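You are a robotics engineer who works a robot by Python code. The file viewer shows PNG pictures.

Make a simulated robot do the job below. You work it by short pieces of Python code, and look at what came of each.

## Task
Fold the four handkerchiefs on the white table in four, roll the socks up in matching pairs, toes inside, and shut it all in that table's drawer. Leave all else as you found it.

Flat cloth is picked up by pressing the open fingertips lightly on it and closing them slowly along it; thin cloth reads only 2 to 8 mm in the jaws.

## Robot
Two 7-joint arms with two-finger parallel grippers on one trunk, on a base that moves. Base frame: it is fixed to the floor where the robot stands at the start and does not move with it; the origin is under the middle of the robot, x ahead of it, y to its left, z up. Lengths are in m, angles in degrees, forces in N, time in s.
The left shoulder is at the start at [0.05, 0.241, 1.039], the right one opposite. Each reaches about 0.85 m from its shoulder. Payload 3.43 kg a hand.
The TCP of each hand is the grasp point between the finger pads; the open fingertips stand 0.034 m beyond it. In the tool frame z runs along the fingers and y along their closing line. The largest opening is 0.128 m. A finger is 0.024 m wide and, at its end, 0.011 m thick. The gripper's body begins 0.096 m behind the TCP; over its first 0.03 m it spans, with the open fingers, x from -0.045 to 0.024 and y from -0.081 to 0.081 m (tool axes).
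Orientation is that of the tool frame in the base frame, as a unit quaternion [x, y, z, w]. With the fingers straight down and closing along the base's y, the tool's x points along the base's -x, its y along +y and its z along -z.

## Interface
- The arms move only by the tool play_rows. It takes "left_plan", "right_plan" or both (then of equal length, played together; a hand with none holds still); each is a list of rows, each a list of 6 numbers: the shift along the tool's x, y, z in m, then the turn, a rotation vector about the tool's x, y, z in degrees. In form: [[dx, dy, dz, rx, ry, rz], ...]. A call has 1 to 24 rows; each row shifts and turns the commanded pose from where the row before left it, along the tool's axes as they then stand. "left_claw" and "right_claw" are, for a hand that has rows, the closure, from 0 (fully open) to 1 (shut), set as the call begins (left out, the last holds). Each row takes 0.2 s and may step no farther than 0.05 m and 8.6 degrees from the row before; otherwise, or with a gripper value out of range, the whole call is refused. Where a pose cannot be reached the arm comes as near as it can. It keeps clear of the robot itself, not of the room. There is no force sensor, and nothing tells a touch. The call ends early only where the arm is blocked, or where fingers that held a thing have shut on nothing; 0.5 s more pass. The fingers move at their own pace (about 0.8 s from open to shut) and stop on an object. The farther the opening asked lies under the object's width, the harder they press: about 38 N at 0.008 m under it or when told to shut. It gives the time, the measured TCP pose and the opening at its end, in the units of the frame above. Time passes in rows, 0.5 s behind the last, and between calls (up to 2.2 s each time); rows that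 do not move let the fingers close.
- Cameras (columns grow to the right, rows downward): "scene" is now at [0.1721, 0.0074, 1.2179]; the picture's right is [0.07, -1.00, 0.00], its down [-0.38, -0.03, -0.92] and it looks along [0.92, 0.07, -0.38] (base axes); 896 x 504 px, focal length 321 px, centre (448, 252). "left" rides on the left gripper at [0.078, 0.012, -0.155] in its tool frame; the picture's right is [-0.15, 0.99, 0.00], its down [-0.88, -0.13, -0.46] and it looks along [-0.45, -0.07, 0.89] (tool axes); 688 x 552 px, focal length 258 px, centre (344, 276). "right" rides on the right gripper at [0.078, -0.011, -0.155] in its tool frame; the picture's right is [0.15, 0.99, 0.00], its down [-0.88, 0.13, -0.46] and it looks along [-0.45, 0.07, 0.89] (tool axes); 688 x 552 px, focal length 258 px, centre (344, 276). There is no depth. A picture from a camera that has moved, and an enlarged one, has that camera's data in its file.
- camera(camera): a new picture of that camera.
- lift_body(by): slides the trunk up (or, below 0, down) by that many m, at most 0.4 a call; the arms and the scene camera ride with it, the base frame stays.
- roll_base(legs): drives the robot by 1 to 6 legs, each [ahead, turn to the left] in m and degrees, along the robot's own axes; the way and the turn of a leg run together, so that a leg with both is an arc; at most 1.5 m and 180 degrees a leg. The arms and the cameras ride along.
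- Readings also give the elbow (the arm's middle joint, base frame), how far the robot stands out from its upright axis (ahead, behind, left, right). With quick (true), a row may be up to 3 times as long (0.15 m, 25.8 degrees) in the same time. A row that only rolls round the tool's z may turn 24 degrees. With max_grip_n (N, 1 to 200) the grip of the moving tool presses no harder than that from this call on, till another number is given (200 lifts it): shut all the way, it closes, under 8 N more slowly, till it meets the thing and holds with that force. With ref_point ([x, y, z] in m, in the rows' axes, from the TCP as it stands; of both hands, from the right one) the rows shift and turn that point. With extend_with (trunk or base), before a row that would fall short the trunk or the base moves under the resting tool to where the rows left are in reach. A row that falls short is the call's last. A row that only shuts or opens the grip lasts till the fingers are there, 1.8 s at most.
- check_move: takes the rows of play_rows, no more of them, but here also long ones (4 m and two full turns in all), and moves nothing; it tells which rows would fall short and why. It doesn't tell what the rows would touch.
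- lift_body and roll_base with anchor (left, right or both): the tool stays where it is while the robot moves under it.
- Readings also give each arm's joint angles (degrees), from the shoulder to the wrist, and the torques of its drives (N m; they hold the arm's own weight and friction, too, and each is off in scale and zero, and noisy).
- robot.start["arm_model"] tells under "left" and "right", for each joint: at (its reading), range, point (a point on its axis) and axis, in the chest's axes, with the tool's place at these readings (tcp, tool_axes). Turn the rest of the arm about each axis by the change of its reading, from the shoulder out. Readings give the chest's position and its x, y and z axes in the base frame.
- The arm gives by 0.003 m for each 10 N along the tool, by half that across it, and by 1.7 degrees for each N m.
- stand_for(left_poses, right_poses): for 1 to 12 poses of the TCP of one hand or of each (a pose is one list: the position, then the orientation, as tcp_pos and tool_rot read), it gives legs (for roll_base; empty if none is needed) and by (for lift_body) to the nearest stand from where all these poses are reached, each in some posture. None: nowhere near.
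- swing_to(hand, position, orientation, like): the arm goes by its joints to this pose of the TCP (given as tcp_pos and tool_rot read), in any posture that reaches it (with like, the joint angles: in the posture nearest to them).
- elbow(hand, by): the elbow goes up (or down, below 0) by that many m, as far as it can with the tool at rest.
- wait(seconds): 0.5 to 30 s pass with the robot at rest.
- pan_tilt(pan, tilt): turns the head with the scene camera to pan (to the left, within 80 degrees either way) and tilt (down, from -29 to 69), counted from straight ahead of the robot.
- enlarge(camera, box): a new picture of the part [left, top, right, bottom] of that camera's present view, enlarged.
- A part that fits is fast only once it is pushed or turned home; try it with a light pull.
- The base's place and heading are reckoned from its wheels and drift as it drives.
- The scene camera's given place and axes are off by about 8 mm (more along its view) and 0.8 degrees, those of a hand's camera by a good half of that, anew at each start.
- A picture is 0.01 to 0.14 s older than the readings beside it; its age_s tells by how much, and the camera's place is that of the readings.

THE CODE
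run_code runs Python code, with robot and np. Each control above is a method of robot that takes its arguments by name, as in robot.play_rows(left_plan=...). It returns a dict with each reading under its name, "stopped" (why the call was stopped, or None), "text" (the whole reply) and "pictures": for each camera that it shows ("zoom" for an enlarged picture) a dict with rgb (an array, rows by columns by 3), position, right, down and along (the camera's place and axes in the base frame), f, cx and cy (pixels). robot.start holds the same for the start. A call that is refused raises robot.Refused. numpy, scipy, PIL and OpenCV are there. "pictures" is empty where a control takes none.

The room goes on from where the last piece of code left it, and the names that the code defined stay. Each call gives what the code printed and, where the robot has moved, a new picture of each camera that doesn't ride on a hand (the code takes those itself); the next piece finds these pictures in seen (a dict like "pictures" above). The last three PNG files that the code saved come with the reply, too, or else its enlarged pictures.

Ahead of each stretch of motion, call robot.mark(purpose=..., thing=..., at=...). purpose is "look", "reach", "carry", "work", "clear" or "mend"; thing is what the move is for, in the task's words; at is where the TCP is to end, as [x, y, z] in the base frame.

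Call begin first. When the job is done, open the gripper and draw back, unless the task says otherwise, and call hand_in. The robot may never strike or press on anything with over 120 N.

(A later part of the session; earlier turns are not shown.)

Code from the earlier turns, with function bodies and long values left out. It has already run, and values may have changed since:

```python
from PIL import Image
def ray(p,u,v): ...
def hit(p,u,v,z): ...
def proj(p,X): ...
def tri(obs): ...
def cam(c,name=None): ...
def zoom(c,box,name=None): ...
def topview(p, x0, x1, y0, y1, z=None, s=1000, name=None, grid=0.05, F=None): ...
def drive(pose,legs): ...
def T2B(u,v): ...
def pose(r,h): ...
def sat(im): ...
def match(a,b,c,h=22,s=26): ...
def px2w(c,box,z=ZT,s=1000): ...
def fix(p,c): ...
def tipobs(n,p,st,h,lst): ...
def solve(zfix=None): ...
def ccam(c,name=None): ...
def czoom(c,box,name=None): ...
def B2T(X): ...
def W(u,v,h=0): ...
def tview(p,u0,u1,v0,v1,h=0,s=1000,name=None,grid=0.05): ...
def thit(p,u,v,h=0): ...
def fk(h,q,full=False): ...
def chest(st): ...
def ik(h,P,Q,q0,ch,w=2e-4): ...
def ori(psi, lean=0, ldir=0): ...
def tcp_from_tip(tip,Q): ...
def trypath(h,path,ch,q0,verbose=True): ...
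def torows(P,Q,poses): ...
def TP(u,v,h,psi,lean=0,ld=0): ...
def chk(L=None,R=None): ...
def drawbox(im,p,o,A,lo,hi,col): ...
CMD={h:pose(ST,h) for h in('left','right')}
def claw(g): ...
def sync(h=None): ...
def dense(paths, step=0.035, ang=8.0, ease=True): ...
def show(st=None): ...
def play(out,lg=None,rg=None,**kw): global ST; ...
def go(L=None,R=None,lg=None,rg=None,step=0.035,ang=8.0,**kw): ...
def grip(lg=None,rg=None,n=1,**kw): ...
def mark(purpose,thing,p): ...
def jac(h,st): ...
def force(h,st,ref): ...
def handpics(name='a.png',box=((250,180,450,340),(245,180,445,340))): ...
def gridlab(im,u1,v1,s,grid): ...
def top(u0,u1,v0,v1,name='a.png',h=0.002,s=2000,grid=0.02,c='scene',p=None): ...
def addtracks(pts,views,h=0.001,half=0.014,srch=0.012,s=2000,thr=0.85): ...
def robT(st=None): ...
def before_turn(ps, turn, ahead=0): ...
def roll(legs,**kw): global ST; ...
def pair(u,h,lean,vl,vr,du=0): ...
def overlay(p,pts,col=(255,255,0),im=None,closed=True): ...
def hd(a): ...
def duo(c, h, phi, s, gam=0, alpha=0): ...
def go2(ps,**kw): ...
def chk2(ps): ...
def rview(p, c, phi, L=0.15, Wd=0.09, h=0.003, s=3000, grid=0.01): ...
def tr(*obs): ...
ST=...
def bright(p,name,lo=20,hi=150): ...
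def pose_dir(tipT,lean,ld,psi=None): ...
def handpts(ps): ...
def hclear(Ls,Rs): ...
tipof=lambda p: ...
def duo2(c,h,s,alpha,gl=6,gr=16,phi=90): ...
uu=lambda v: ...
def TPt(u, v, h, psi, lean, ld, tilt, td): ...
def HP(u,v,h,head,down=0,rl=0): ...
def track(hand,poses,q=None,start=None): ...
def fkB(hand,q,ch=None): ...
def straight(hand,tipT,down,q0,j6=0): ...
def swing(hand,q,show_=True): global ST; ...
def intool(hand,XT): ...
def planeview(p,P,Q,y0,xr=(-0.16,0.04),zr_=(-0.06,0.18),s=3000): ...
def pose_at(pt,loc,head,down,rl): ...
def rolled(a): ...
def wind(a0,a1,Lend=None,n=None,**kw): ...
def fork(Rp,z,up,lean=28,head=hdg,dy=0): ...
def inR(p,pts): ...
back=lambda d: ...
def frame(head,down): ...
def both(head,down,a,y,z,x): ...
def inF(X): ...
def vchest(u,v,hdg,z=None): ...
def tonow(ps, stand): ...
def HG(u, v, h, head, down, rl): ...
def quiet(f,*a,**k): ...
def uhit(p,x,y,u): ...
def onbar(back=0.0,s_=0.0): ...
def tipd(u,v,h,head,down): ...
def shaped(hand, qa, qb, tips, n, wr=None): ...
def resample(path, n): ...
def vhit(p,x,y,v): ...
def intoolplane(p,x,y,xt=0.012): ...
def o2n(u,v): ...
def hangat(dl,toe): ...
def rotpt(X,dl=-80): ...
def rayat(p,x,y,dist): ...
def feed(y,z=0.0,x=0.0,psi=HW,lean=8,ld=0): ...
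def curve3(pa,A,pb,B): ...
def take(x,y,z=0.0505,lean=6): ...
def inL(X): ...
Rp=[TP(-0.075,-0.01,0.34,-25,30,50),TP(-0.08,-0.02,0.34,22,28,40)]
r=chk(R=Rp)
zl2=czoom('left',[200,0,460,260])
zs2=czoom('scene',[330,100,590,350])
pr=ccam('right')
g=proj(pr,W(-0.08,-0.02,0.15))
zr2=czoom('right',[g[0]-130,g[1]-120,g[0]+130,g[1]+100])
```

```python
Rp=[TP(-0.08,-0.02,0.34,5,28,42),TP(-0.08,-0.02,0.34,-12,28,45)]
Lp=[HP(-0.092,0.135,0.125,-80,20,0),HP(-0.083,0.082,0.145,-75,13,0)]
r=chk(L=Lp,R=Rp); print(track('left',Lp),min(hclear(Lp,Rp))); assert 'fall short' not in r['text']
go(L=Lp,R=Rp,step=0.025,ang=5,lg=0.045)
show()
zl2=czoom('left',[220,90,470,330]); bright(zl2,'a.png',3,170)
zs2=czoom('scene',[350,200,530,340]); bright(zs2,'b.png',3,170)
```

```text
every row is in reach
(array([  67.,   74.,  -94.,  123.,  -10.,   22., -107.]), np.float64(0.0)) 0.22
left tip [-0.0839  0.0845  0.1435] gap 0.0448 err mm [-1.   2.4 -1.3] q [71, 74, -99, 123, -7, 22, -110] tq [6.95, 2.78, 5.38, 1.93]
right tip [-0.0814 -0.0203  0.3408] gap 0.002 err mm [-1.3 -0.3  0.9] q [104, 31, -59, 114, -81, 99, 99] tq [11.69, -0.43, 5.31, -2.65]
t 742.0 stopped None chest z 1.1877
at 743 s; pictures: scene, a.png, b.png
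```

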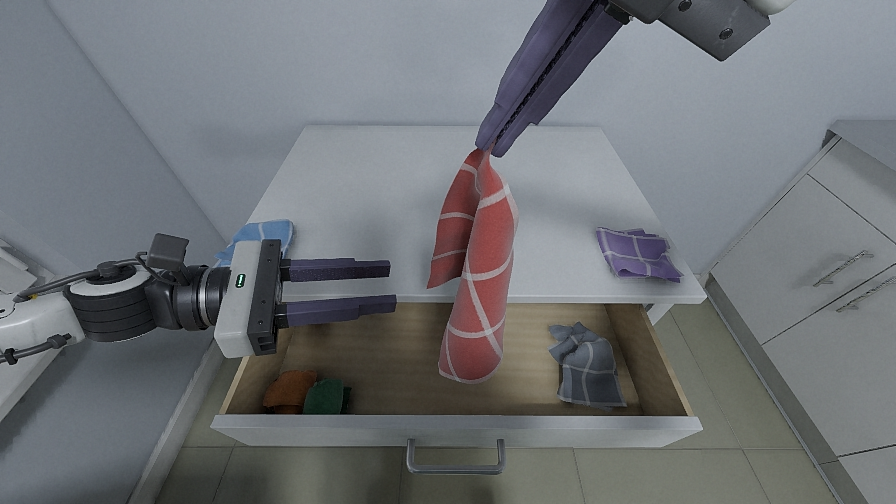

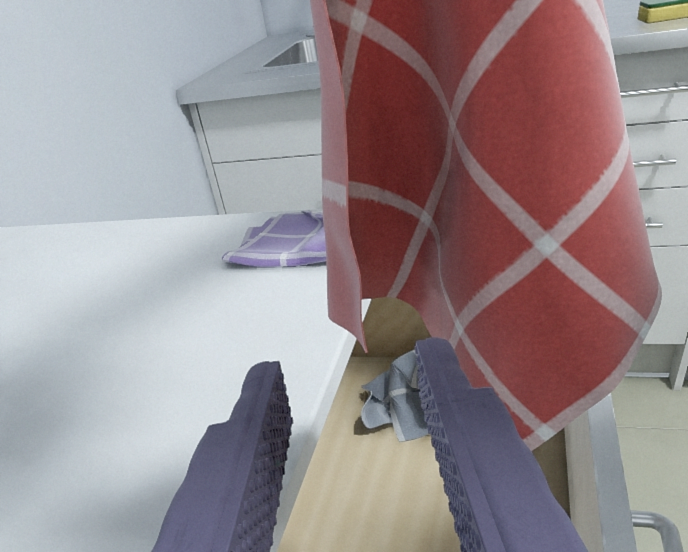

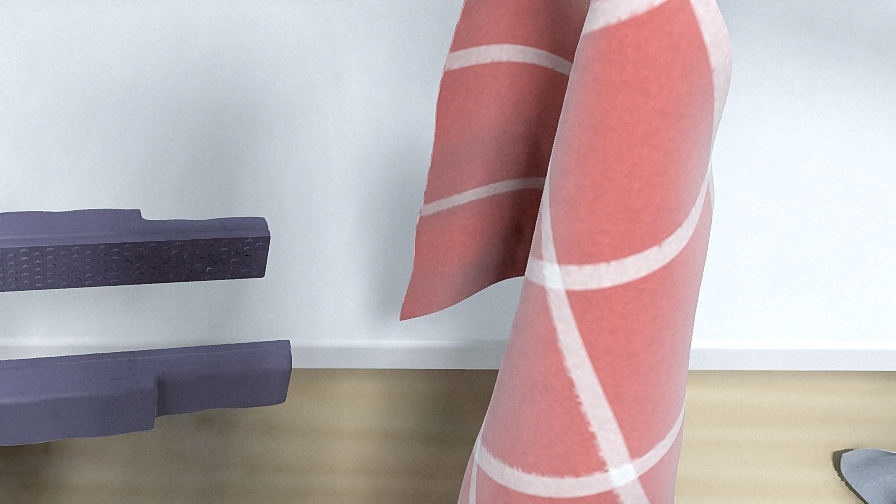

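```python
C1=tr((zl2,366,352),(zs2,400,321)); E1=tr((zl2,347,196),(zs2,420,211))
for e,X in curve3(zl2,[(350,333),(335,322)],zs2,[(400,321),(440,313),(475,295),(500,280),(525,276)]): print(round(e,1),np.round(X,4))
# where the scene camera sees my own left fingertips, as a check on the two cameras
PL,QL=pose(ST,'left')
print([np.round(proj(zs2,PL+QL.apply([x,y,0.034]))).tolist() for x in(0.012,-0.012) for y in(-0.0224,0.0224)])
print([np.round(proj(zl2,PL+QL.apply([x,y,0.034]))).tolist() for x in(0.012,) for y in(-0.0224,0.0224)])
```

```text
[-0.0791  0.0419  0.1267] [[0.7, 0.5], [0.2, -0.9]]
[-0.0773  0.0326  0.1881] [[1.3, 1.0], [0.1, -1.7]]
0.4 [-0.066   0.0186  0.1214]
0.4 [-0.0555  0.006   0.1195]
[[273.0, 233.0], [291.0, 333.0], [266.0, 276.0], [283.0, 375.0]]
[[281.0, 358.0], [412.0, 340.0]]
at 743 s; pictures: none, as the robot has not moved
```

```python
Lp=[HP(-0.078,0.05,0.141,-71,11,0),HP(-0.0667,0.0173,0.136,-70,10,0)]
r=chk(L=Lp); assert 'fall short' not in r['text']
mark('mend','red handkerchief',Lp[-1])
go(L=Lp,step=0.016,lg=0.034)
zl2=czoom('left',[260,140,440,320]); a=bright(zl2,None,3,170)
grip(lg=0.0,n=1,max_grip_n=200)
show()
zl2=czoom('left',[260,140,440,320]); Image.fromarray(np.hstack([a,bright(zl2,None,3,170)])).save('a.png')
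zs2=czoom('scene',[370,220,510,330]); bright(zs2,'b.png',3,170)
```

```text
every row is in reach
left tip [-0.0678  0.0194  0.1353] gap 0.0017 err mm [-1.2  2.  -0.5] q [56, 63, -87, 124, 0, 6, -120] tq [8.04, 2.33, 5.26, 3.28]
right tip [-0.0815 -0.0206  0.3409] gap 0.002 err mm [-1.4 -0.6  0.9] q [104, 31, -59, 114, -81, 99, 99] tq [12.38, -0.44, 5.41, -2.49]
t 744.9 stopped None chest z 1.1877
at 745 s; pictures: scene, a.png, b.png
```

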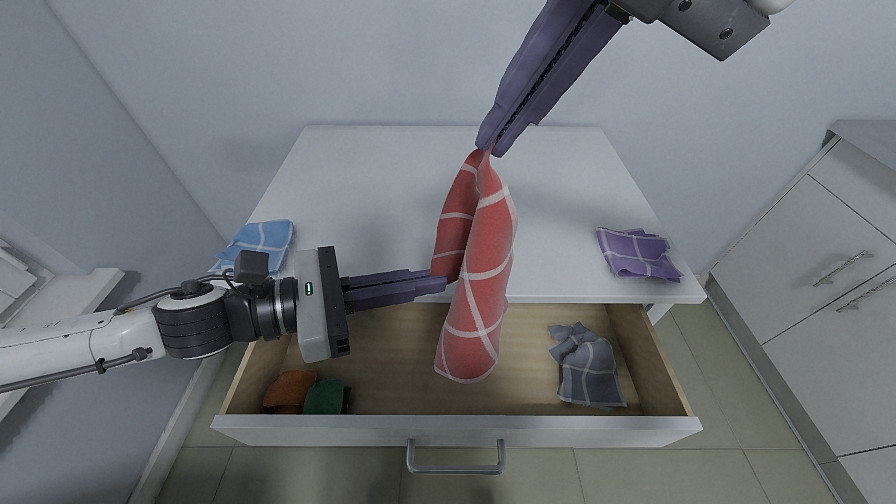

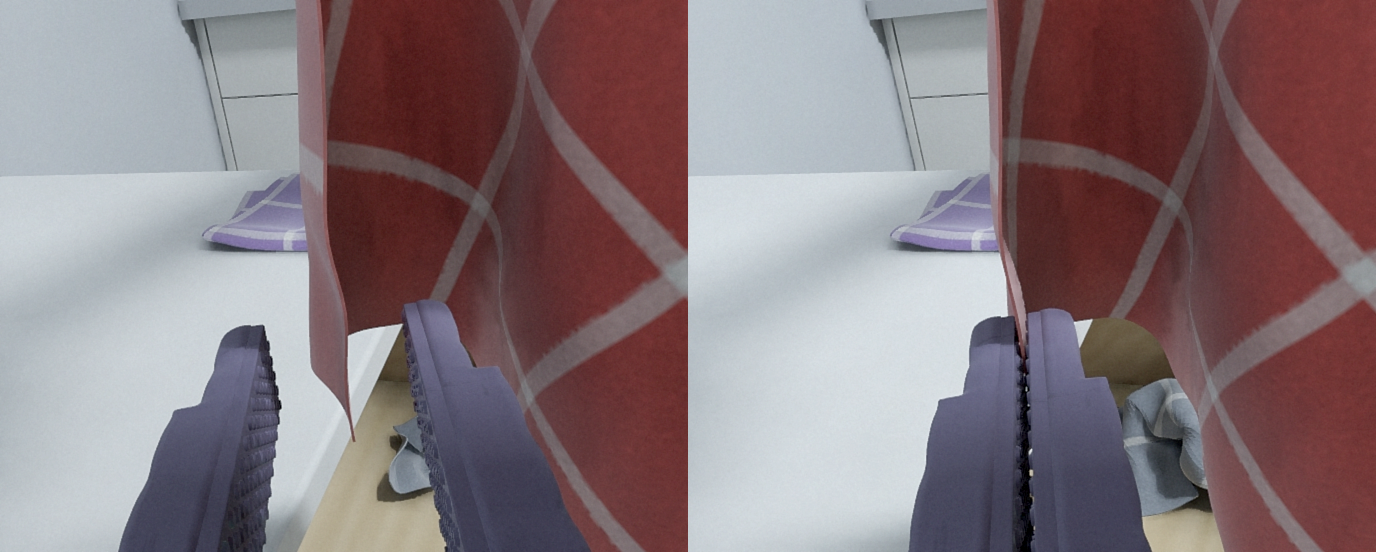

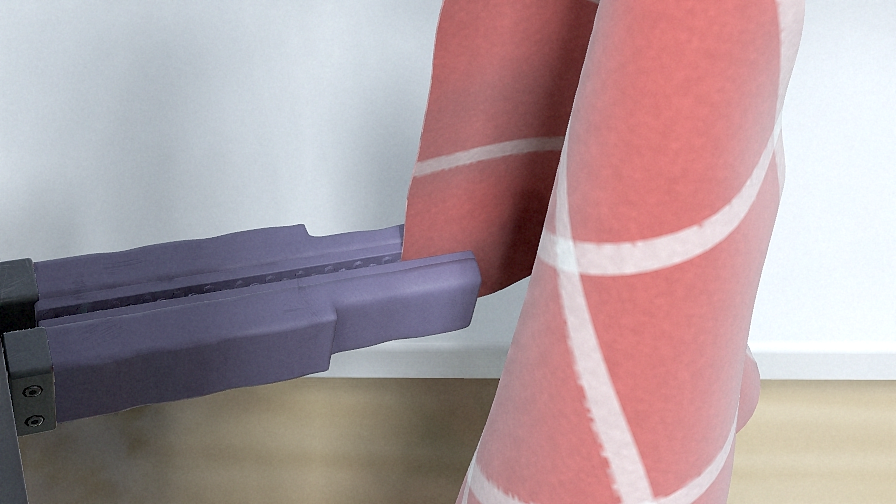

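```python
def LP(u,v,h,ly=0,out=6,psi=-90):
    # left hand: closing across the held edge; ly = lean towards +u, out = top leaning outwards
    return TPt(u,v,h,psi,out,-90,ly,0)
def RP(u,v,h,ly=0,out=8,psi=0):
    return TPt(u,v,h,psi,out,90,ly,0)
Lp=[HP(-0.07,0.05,0.14,-76,32,0),HP(-0.075,0.105,0.14,-84,58,0),LP(-0.08,0.16,0.135)]
Rp=[TP(-0.08,-0.04,0.305,-8,24,50),TP(-0.08,-0.05,0.24,-4,16,65),RP(-0.08,-0.04,0.148)]
o=dense({'left':[CMD['left']]+Lp,'right':[CMD['right']]+Rp},0.03,6.5)
def edgeL(ps): return ps[0]+ps[1].apply([0.012,0,0.034-0.02])
def tipP(ps): return ps[0]+ps[1].apply([0,0,0.034])
print(round(float(np.linalg.norm(edgeL(pose(ST,'left'))-tipP(pose(ST,'right')))),4),np.round([np.linalg.norm(edgeL(a)-tipP(b)) for a,b in zip(o['left'],o['right'])],3))
print(min(hclear(Lp,Rp)),track('left',Lp),track('right',Rp))
r=chk(L=o['left'],R=o['right'])
```

```text
0.1985 [0.19  0.183 0.178 0.174 0.171 0.17  0.171 0.174 0.177 0.18  0.185 0.19 ]
0.059 (array([ 143.,   25., -146.,  114.,  -44.,   50.,  -41.]), np.float64(0.0)) (array([ 86.,  29., -73., 109., -87.,  97.,  79.]), np.float64(0.0))
every row is in reach
at 745 s; pictures: scene
```

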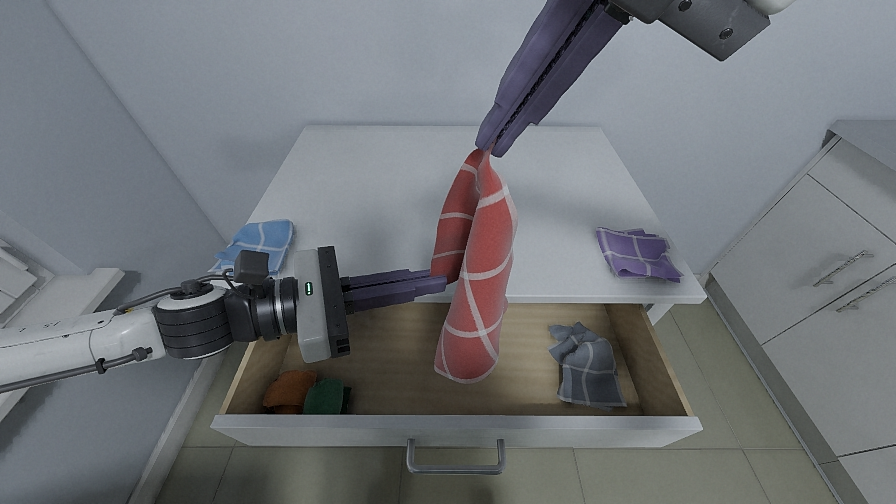

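```python
mark('mend','red handkerchief',Lp[-1])
play(o)
show()
zs2=czoom('scene',[290,200,580,420]); bright(zs2,'a.png',3,170)
pl=ccam('left'); pr=ccam('right')
Image.fromarray(np.hstack([bright(pl,None,3,150),bright(pr,None,3,150)])).save('b.png')
```

```text
left tip [-0.0806  0.1621  0.1348] gap 0.0017 err mm [-0.7  1.9 -0.2] q [140, 29, -141, 115, -51, 54, -36] tq [10.02, -1.72, 4.06, -2.97]
right tip [-0.0818 -0.0404  0.1486] gap 0.002 err mm [-1.8 -0.5  0.6] q [86, 29, -73, 109, -87, 97, 80] tq [14.33, -0.05, 5.65, -0.2]
t 748.4 stopped None chest z 1.1873
at 749 s; pictures: scene, a.png, b.png
```

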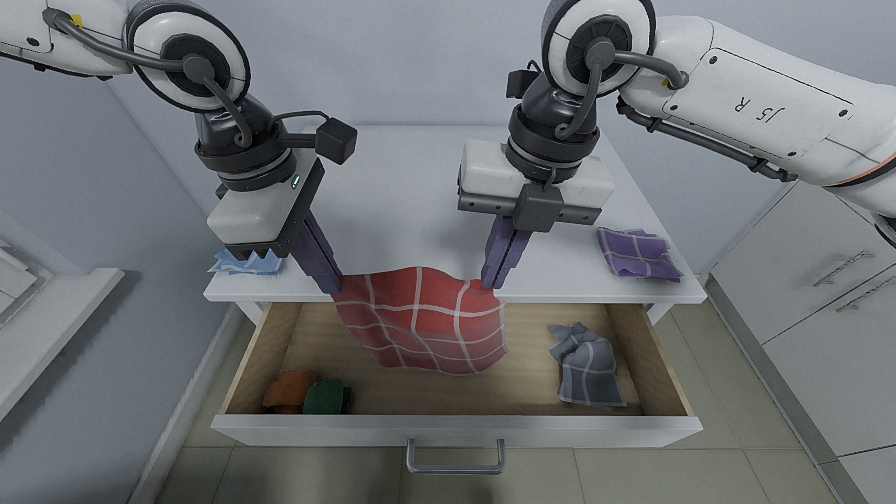

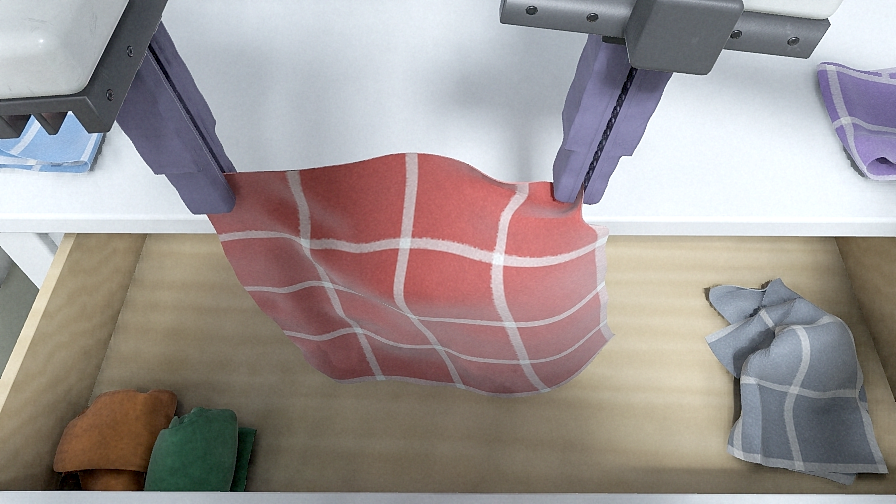

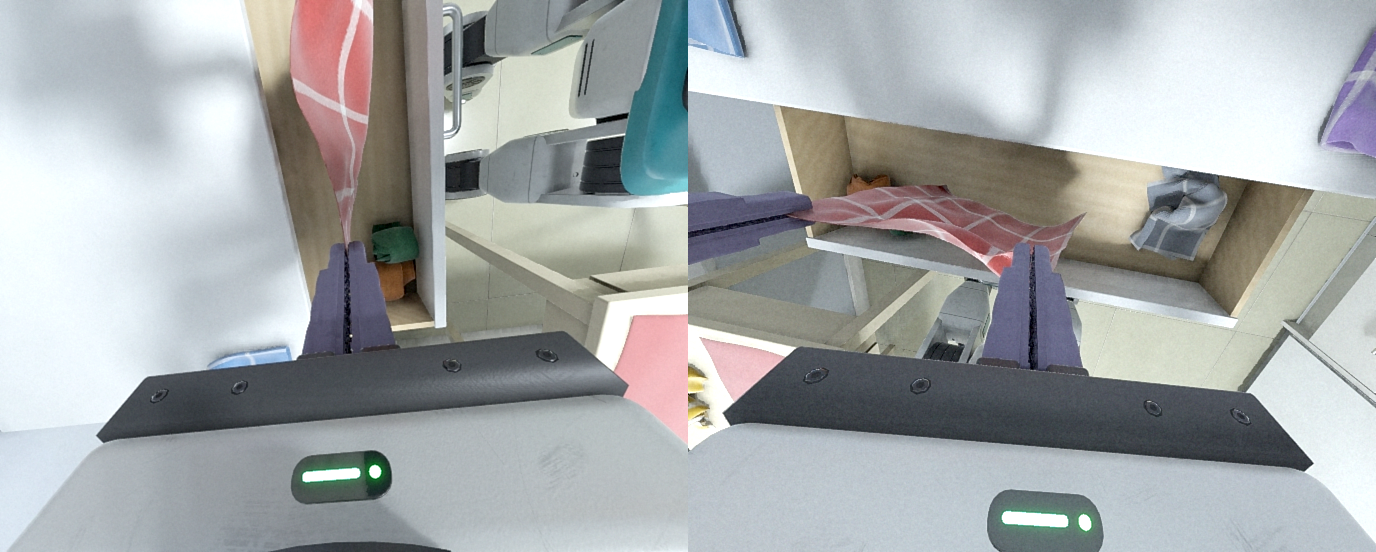

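```python
zr2=czoom('right',[90,160,420,300]); bright(zr2,'a.png',3,150)
zs2=czoom('scene',[320,255,520,385]); bright(zs2,'b.png',3,150)
FL=-0.142
def both2(u,hh,lyL,lyR,du=0.0,dh=0.013,vL=0.161,vR=-0.042):
    return LP(u,vL,FL+hh,lyL),RP(u+du,vR,FL+hh+dh,lyR)
ph1=[both2(-0.045,0.268,-3,0),both2(-0.028,0.248,-4,0),both2(-0.06,0.222,-7,-3),both2(-0.12,0.168,-12,-7),both2(-0.168,0.118,-15,-10)]
ph2=[both2(-0.14,0.085,-5,-3,0.004,0.012),both2(-0.10,0.05,8,4,0.012,0.006),both2(-0.07,0.022,18,9,0.02,0.0)]
for ph in(ph1,ph1+ph2):
    print(track('left',[p[0] for p in ph]),track('right',[p[1] for p in ph]),quiet(chk,L=[p[0] for p in ph],R=[p[1] for p in ph])['text'][:200],min(hclear([p[0] for p in ph],[p[1] for p in ph])))
for p in ph1[-1:]+ph2:
    for k in(0,1):
        hp=np.array([B2T(x) for x in handpts(p[k])]); low=hp[hp[:,2]<0.008]
        print(k,np.round(tipof(p[k]),3),low[:,0].min().round(3),low[:,0].max().round(3),end=' | ')
    print()
```

```text
(array([ 116.,   25., -146.,  115.,  -59.,   42.,  -32.]), np.float64(0.0)) (array([ 67.,  32., -84., 116., -99.,  86.,  82.]), np.float64(0.0)) every row is in reach 0.061
(array([  93.,   30., -140.,  116., -140.,   44.,   22.]), np.float64(0.0)) (array([  61.,   29.,  -93.,  100., -125.,   68.,   76.]), np.float64(0.0)) every row is in reach 0.061
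0 [-0.168  0.161 -0.024] -0.168 -0.168 | 1 [-0.168 -0.042 -0.011] -0.168 -0.168 | 
0 [-0.14   0.161 -0.057] -0.14 -0.137 | 1 [-0.136 -0.042 -0.045] -0.136 -0.134 | 
0 [-0.1    0.161 -0.092] -0.112 -0.1 | 1 [-0.088 -0.042 -0.086] -0.094 -0.088 | 
0 [-0.07   0.161 -0.12 ] -0.195 -0.07 | 1 [-0.05  -0.042 -0.12 ] -0.115 -0.045 |
at 749 s; pictures: scene, a.png, b.png
```

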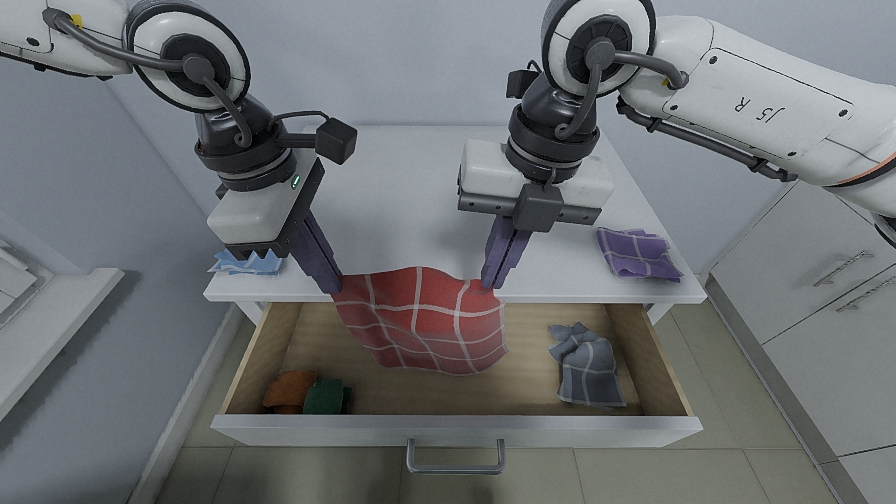

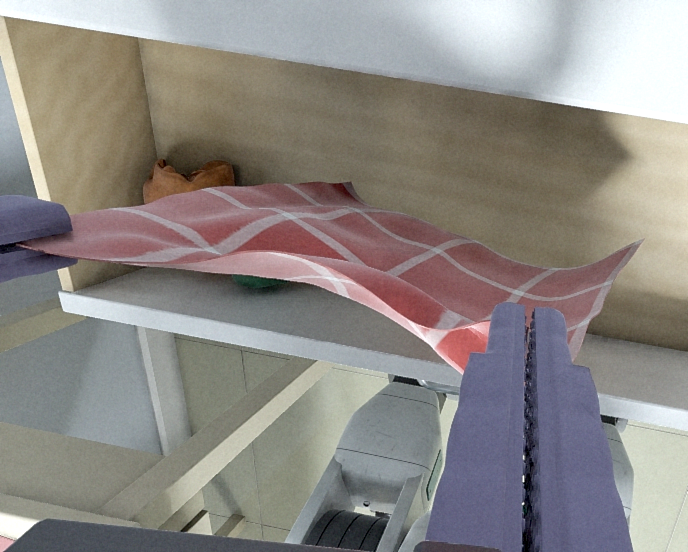

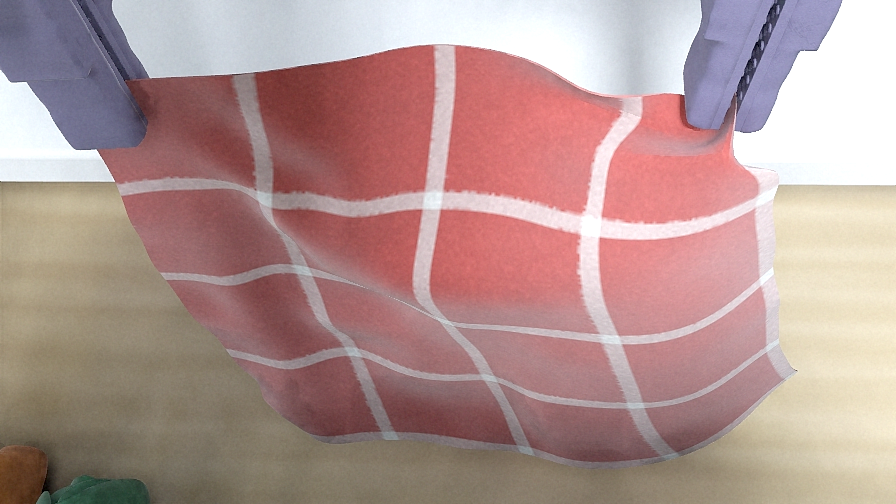

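```python
BR=tr((zs2,797,371),(zr2,643,240)); BL=tr((zs2,318,440),(zr2,351,183))
for (x,y),(a,b) in[((670,457),(510,304)),((527,452),(440,252)),((390,438),(365,208))]: tr((zs2,x,y),(zr2,a,b))
```

```text
[-0.0816 -0.096  -0.0555] [[0.9, 0.1], [-0.5, -0.2]]
[-0.0909  0.1329 -0.1089] [[-12.8, -7.5], [8.5, 4.3]]
[-0.134  -0.0236 -0.0148] [[-22.9, -6.8], [12.4, 5.8]]
[-0.1177  0.0353 -0.049 ] [[-23.5, -10.3], [13.7, 6.8]]
[-0.1019  0.0988 -0.0699] [[-25.1, -14.8], [16.4, 8.8]]
at 749 s; pictures: none, as the robot has not moved
```

```python
st=both2(-0.045,0.262,-3,8,0.022,-0.022,0.163,-0.036)
mark('work','red handkerchief',both2(-0.06,0.01,15,10)[0])
go2([st],step=0.015)
show()
zr2=czoom('right',[60,130,440,320]); bright(zr2,'a.png',3,150)
zs2=czoom('scene',[320,240,520,375]); bright(zs2,'b.png',3,150)
```

```text
left tip [-0.0466  0.1651  0.1187] gap 0.0017 err mm [-1.7  1.8 -1.3] q [127, 32, -132, 104, -55, 62, -39] tq [12.44, -1.35, 4.88, -2.34]
right tip [-0.0246 -0.0366  0.0986] gap 0.002 err mm [-1.5 -0.7  0.6] q [82, 28, -78, 105, -100, 90, 75] tq [13.53, -0.8, 6.11, -0.44]
t 750.8 stopped None chest z 1.1883
at 752 s; pictures: scene, a.png, b.png
```

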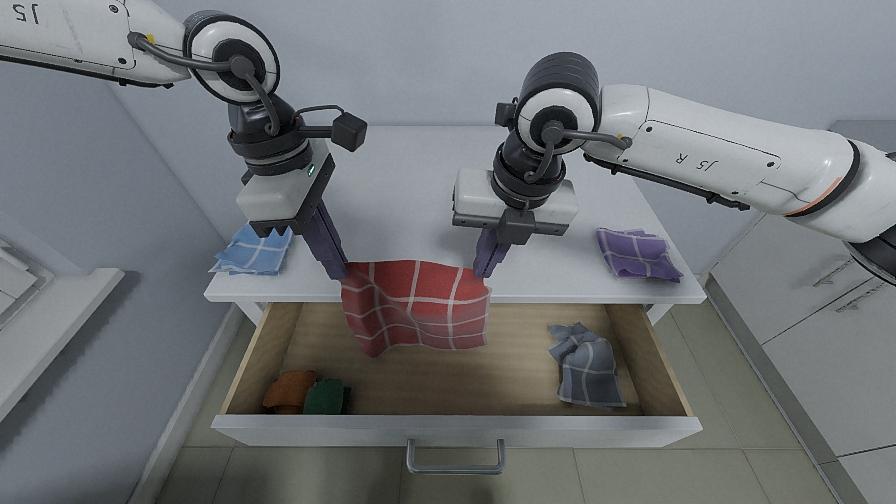

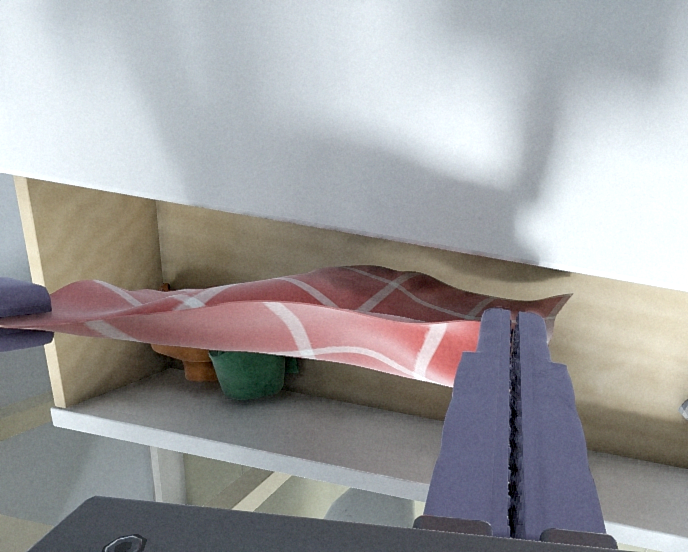

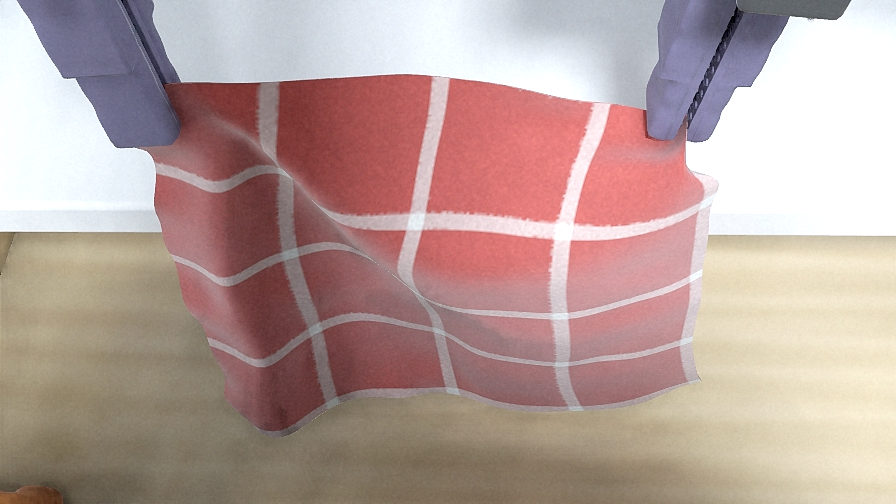

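```python
BR=tr((zs2,700,381),(zr2,573,294))
print([thit(zs2,226,398,h).round(3).tolist() for h in(-0.105,-0.115)],[thit(zs2,280,436,h).round(3).tolist() for h in(-0.105,-0.115)],[thit(zs2,450,392,h).round(3).tolist() for h in(-0.105,-0.115)])
def both2(u,hh,lyL,lyR,du=0.0,dh=0.013,vL=0.163,vR=-0.038,oL=-5,oR=15):
    return LP(u,vL,FL+hh,lyL,oL),RP(u+du,vR,FL+hh+dh,lyR,oR)
st=both2(-0.04,0.255,-3,12,0.02,-0.012)
print(min(hclear([st[0]],[st[1]])),quiet(chk,L=[st[0]],R=[st[1]])['text'])
```

```text
[-0.0364 -0.0668 -0.1158] [[2.6, 0.3], [-1.5, -0.5]]
[[-0.054, 0.181, -0.105], [-0.049, 0.184, -0.115]] [[-0.074, 0.15, -0.105], [-0.069, 0.153, -0.115]] [[-0.049, 0.066, -0.105], [-0.044, 0.067, -0.115]]
0.052 every row is in reach
at 753 s; pictures: scene
```

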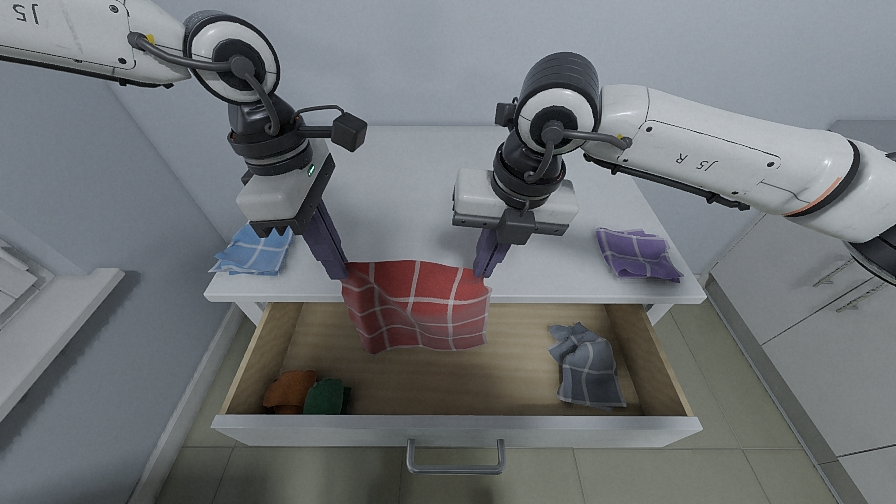

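```python
kw=dict(du=0.02,dh=-0.02)
ph1=[both2(-0.034,0.254,-3,10,**kw),both2(-0.034,0.243,-3,10,**kw),both2(-0.064,0.217,-6,7,**kw),both2(-0.12,0.166,-11,2,**kw),both2(-0.165,0.118,-14,-3,**kw)]
r=chk(L=[p[0] for p in ph1],R=[p[1] for p in ph1]); assert 'fall short' not in r['text']
go2(ph1[:1],step=0.01,ang=3)
zs2=czoom('scene',[320,240,520,375]); bright(zs2,'c.png',3,150)
go2(ph1[1:],step=[0.008,0.014,0.017,0.015])
show()
zr2=czoom('right',[20,20,480,350]); bright(zr2,'a.png',3,130)
pl=ccam('left'); bright(pl,'b.png',3,130)
```

```text
every row is in reach
left tip [-0.1664  0.1656 -0.0246] gap 0.0017 err mm [-1.7  2.4 -0.6] q [102, 28, -127, 113, -78, 65, -15] tq [11.73, -0.29, 4.4, 0.17]
right tip [-0.1473 -0.0383 -0.0432] gap 0.002 err mm [-2.3 -0.4  0.8] q [63, 38, -86, 118, -109, 74, 79] tq [11.35, -0.52, 5.66, 1.71]
t 757.7 stopped None chest z 1.188
at 758 s; pictures: scene, c.png, a.png, b.png
```

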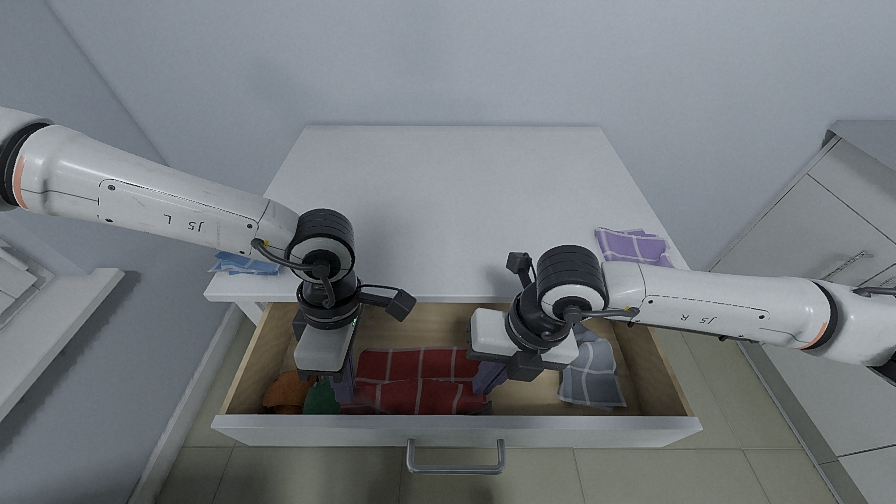

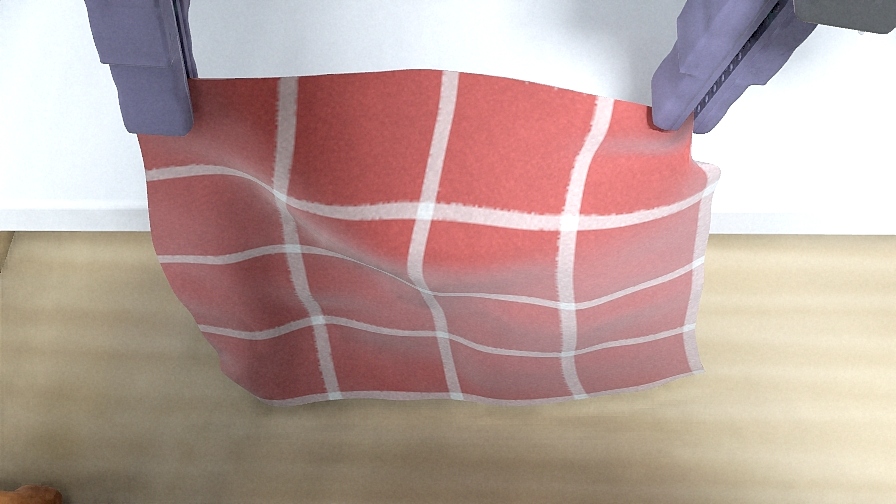

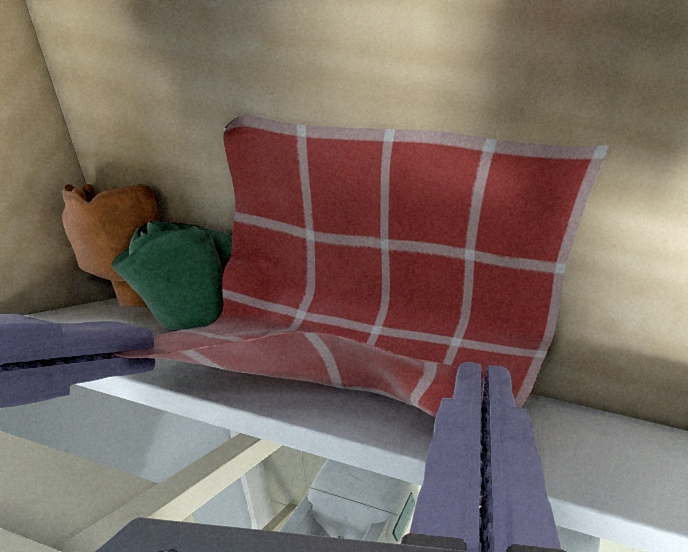

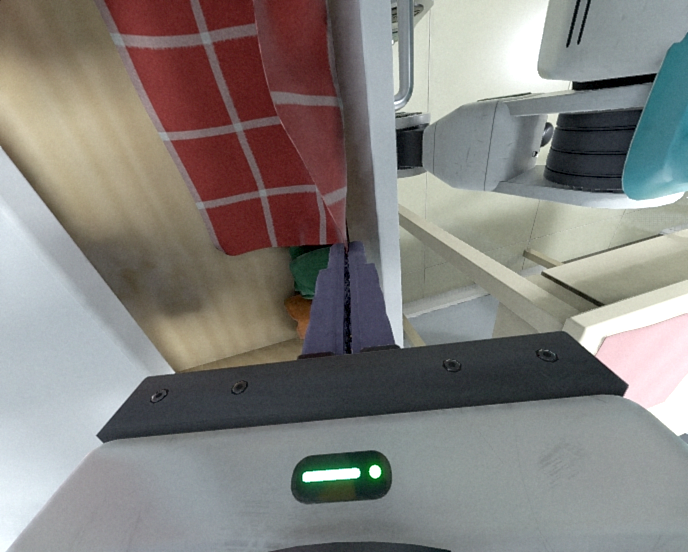

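```python
def dtop(u0,u1,v0,v1,name,p,s=3000,hi=120,h=None,grid=0.02):
    im=top(u0,u1,v0,v1,None,h=(FL+0.002 if h is None else h),s=s,p=p,grid=grid)
    im=np.clip((im.astype(float)/hi)**0.8*255,0,255).astype(np.uint8)
    if name: Image.fromarray(im).save(name)
    return im
zr2=czoom('right',[140,60,450,300]); dtop(-0.2,-0.01,-0.1,0.22,'a.png',zr2)
zs2=czoom('scene',[330,330,500,420]); dtop(-0.2,-0.01,-0.1,0.22,'b.png',zs2)
zl2=czoom('left',[170,170,340,290]); bright(zl2,'c.png',3,110)
```

```text
at 758 s; pictures: a.png, b.png, c.png
```

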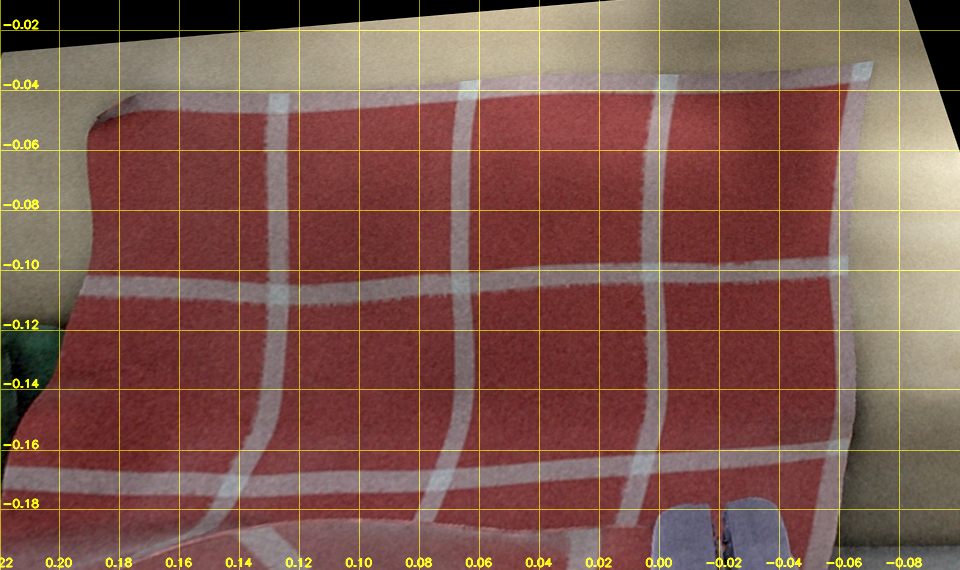

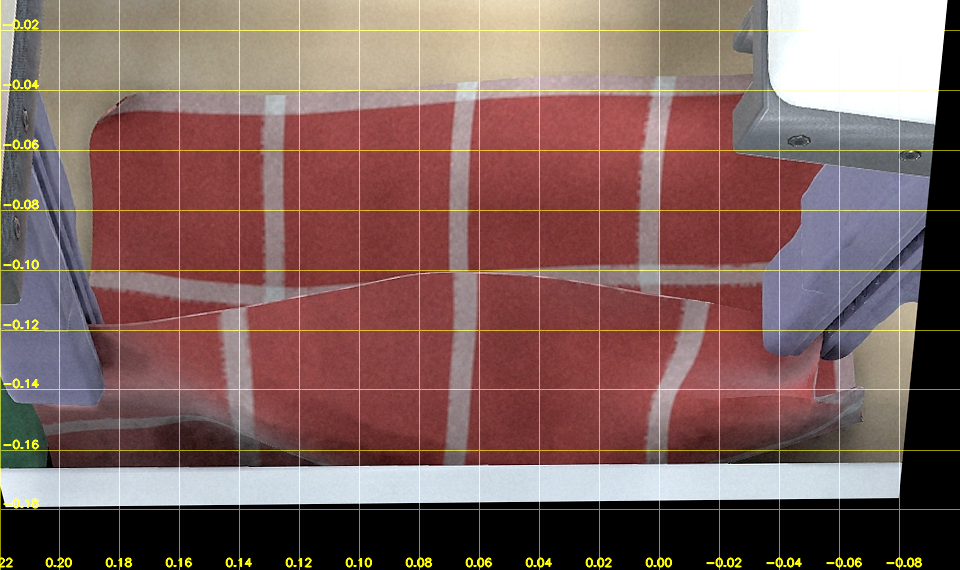

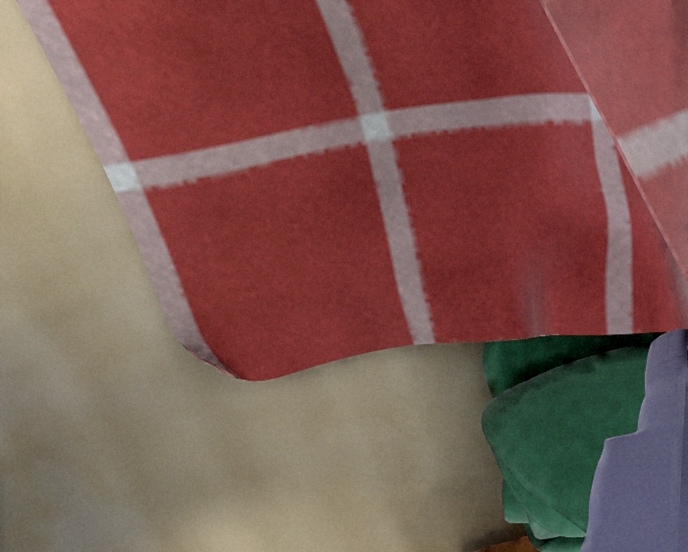

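```python
ph2=[both2(-0.135,0.094,-7,0,0.022,-0.017,0.167,-0.035,-4,14),both2(-0.10,0.062,2,5,0.026,-0.011,0.172,-0.031,-2,12),both2(-0.076,0.034,9,9,0.029,-0.007,0.174,-0.030,0,10),both2(-0.067,0.018,11,10,0.030,-0.005,0.1745,-0.0295,0,9)]
r=chk(L=[p[0] for p in ph2],R=[p[1] for p in ph2]); print(min(hclear([p[0] for p in ph2],[p[1] for p in ph2]))); assert 'fall short' not in r['text']
go2(ph2,step=[0.014,0.015,0.012,0.008])
show()
pr=ccam('right'); zr2=czoom('right',[0,130,430,390]); bright(zr2,'a.png',3,110)
zs2=czoom('scene',[330,320,510,420]); bright(zs2,'b.png',3,120)
zl2=czoom('left',[230,20,600,320]); bright(zl2,'c.png',3,110)
```

```text
every row is in reach
0.049
left tip [-0.069   0.1769 -0.1258] gap 0.0017 err mm [-2.1  2.1 -1.8] q [84, 34, -125, 109, -123, 56, 0] tq [11.58, -0.28, 4.76, 1.63]
right tip [-0.0391 -0.0305 -0.1279] gap 0.002 err mm [-2.  -1.2  1.1] q [60, 27, -92, 96, -126, 67, 74] tq [12.86, -1.03, 5.35, 1.95]
t 760.6 stopped None chest z 1.1876
at 761 s; pictures: scene, a.png, b.png, c.png
```

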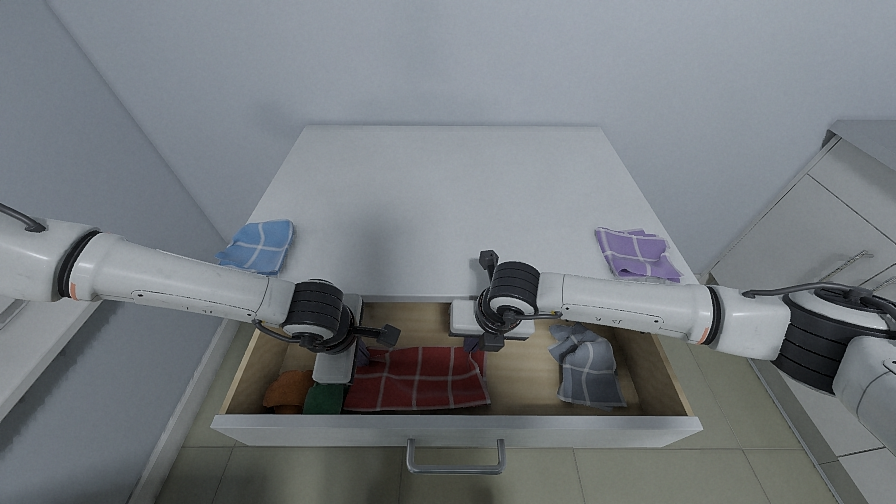

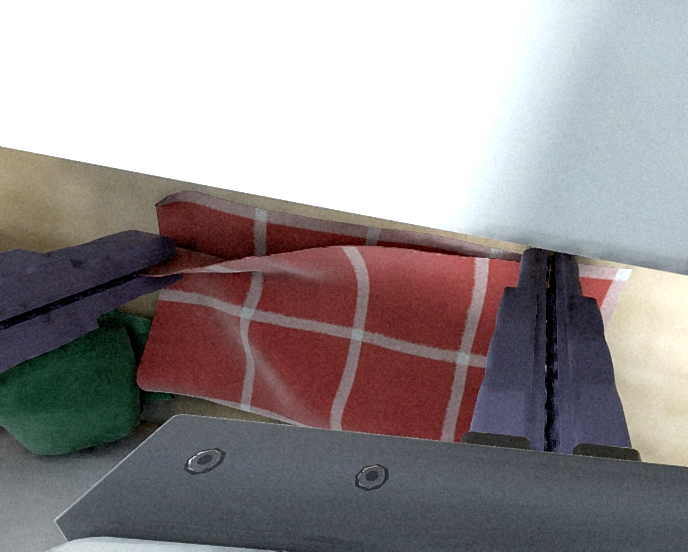

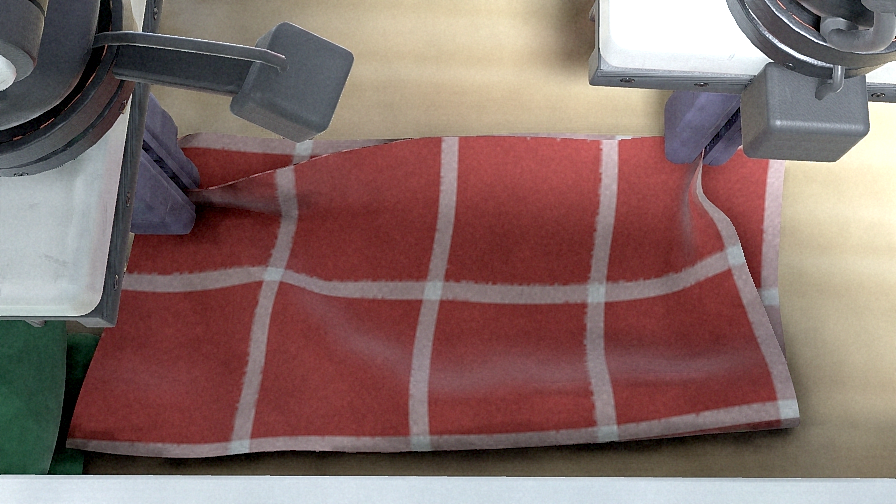

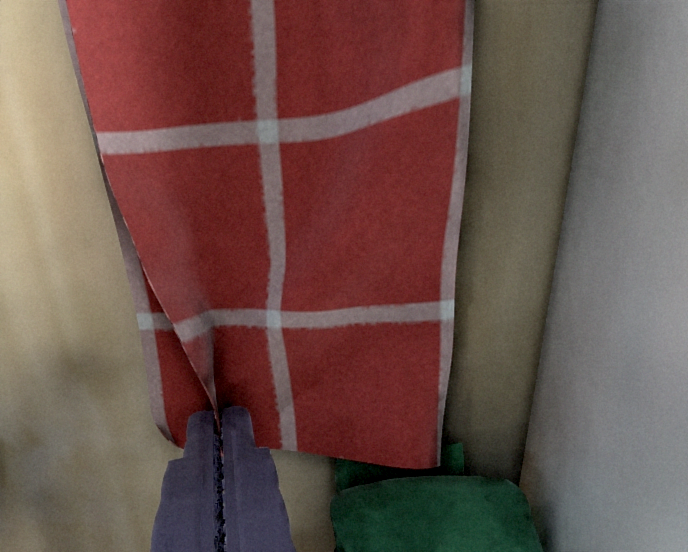

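```python
l0=LP(-0.064,0.1735,FL+0.011,12,0); r0=RP(-0.034,-0.031,FL+0.008,10,6)
l1=LP(-0.052,0.1735,FL+0.0115,13,0); r1=RP(-0.034,-0.045,FL+0.008,10,3)
r=chk(L=[l0,l1],R=[r0,r1]); print(min(hclear([l0,l1],[r0,r1]))); assert 'fall short' not in r['text']
go(L=[l0],R=[r0],step=0.005)
mark('clear','red handkerchief',l1)
play({'left':[l0,l1,l1],'right':[r0,r1,r1]},lg=0.026,rg=0.03,max_grip_n=200)
show()
zr2=czoom('right',[100,200,430,390]); bright(zr2,'a.png',3,110)
zs2=czoom('scene',[330,320,510,420]); bright(zs2,'b.png',3,120)
zl2=czoom('left',[250,120,520,320]); bright(zl2,'c.png',3,110)
```

```text
every row is in reach
0.044
left tip [-0.0532  0.1759 -0.1313] gap 0.0258 err mm [-1.2  2.2 -0.7] q [83, 33, -125, 107, -125, 55, 0] tq [11.59, -0.14, 4.99, 1.32]
right tip [-0.0362 -0.0458 -0.1331] gap 0.03 err mm [-2.  -0.9  1. ] q [61, 24, -93, 94, -127, 72, 76] tq [13.72, -1.44, 5.95, 1.63]
t 762.7 stopped None chest z 1.1876
at 763 s; pictures: scene, a.png, b.png, c.png
```

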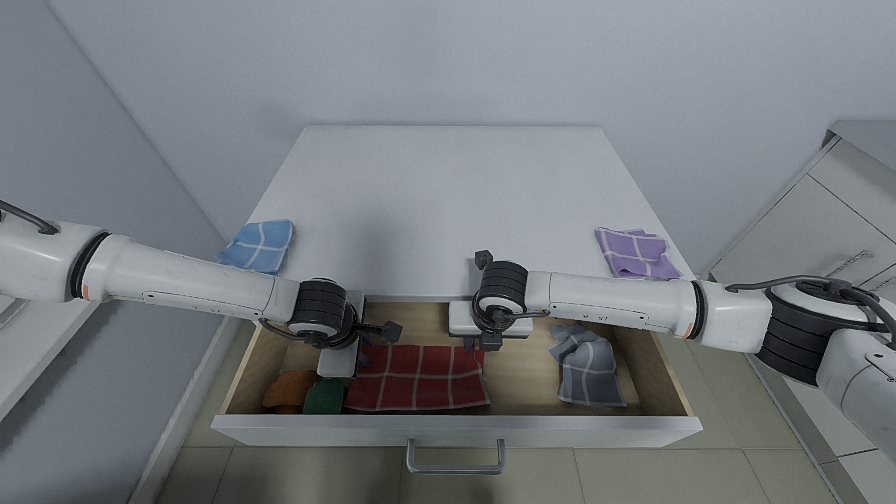

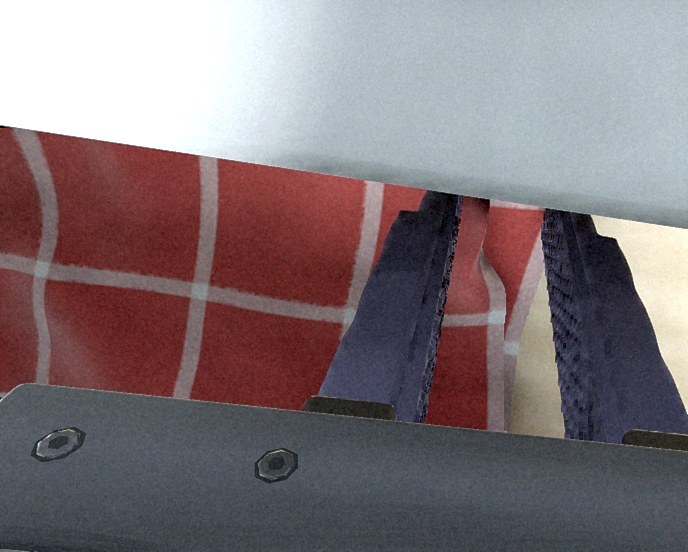

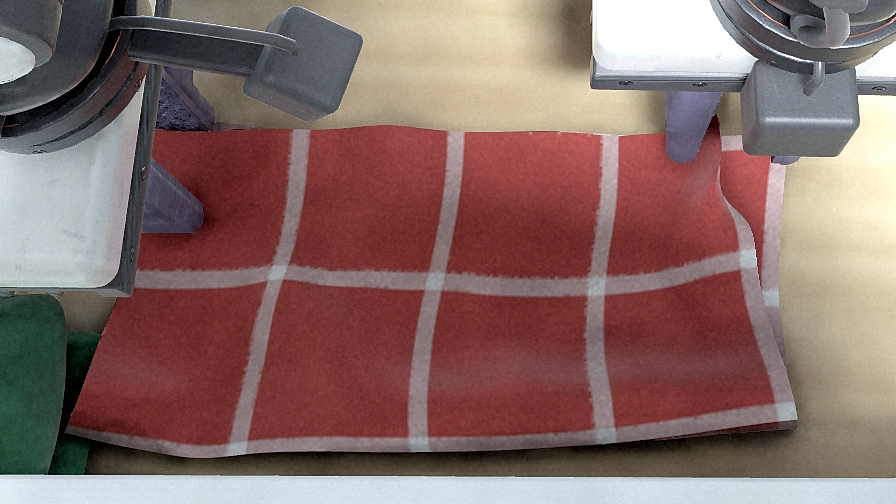

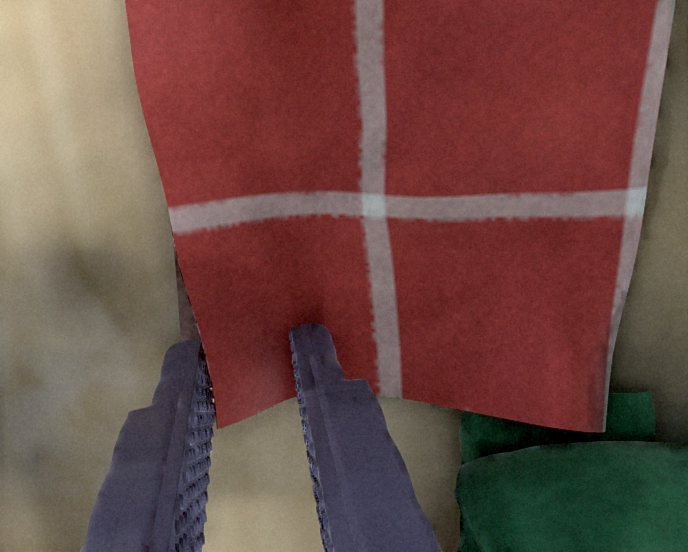

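```python
Lp=[LP(-0.054,0.176,FL+0.04,13,0),LP(-0.075,0.22,0.0,8,8),LP(-0.09,0.33,0.07,0,22)]
Rp=[RP(-0.036,-0.047,FL+0.03,10,3),TP(-0.07,-0.05,FL+0.05,0,5,0),TP(-0.098,-0.052,FL+0.045,0)]
r=chk(L=Lp,R=Rp); print(min(hclear(Lp,Rp))); assert 'fall short' not in r['text']
mark('reach','red handkerchief',TP(-0.098,-0.05,FL,0))
go(L=Lp,R=Rp,step=[0.014,0.035,0.035],rg=0.042)
show()
zr2=czoom('right',[40,80,440,360]); dtop(-0.19,-0.01,-0.1,0.22,'a.png',zr2)
zs2=czoom('scene',[330,325,510,420]); dtop(-0.19,-0.01,-0.1,0.22,'b.png',zs2)
zr3=czoom('right',[250,130,440,340]); bright(zr3,'c.png',3,110)
```

```text
every row is in reach
0.049
left tip [-0.091   0.3322  0.0702] gap 0.0258 err mm [-1.1  2.4  0.1] q [107, 80, -115, 109, -69, 72, -66] tq [7.29, -3.64, 5.8, 0.17]
right tip [-0.0999 -0.0522 -0.0958] gap 0.042 err mm [-1.8 -0.4  1.2] q [64, 25, -92, 102, -116, 83, 79] tq [12.77, -0.46, 5.69, 1.91]
t 765.3 stopped None chest z 1.1884
at 765 s; pictures: scene, a.png, b.png, c.png
```

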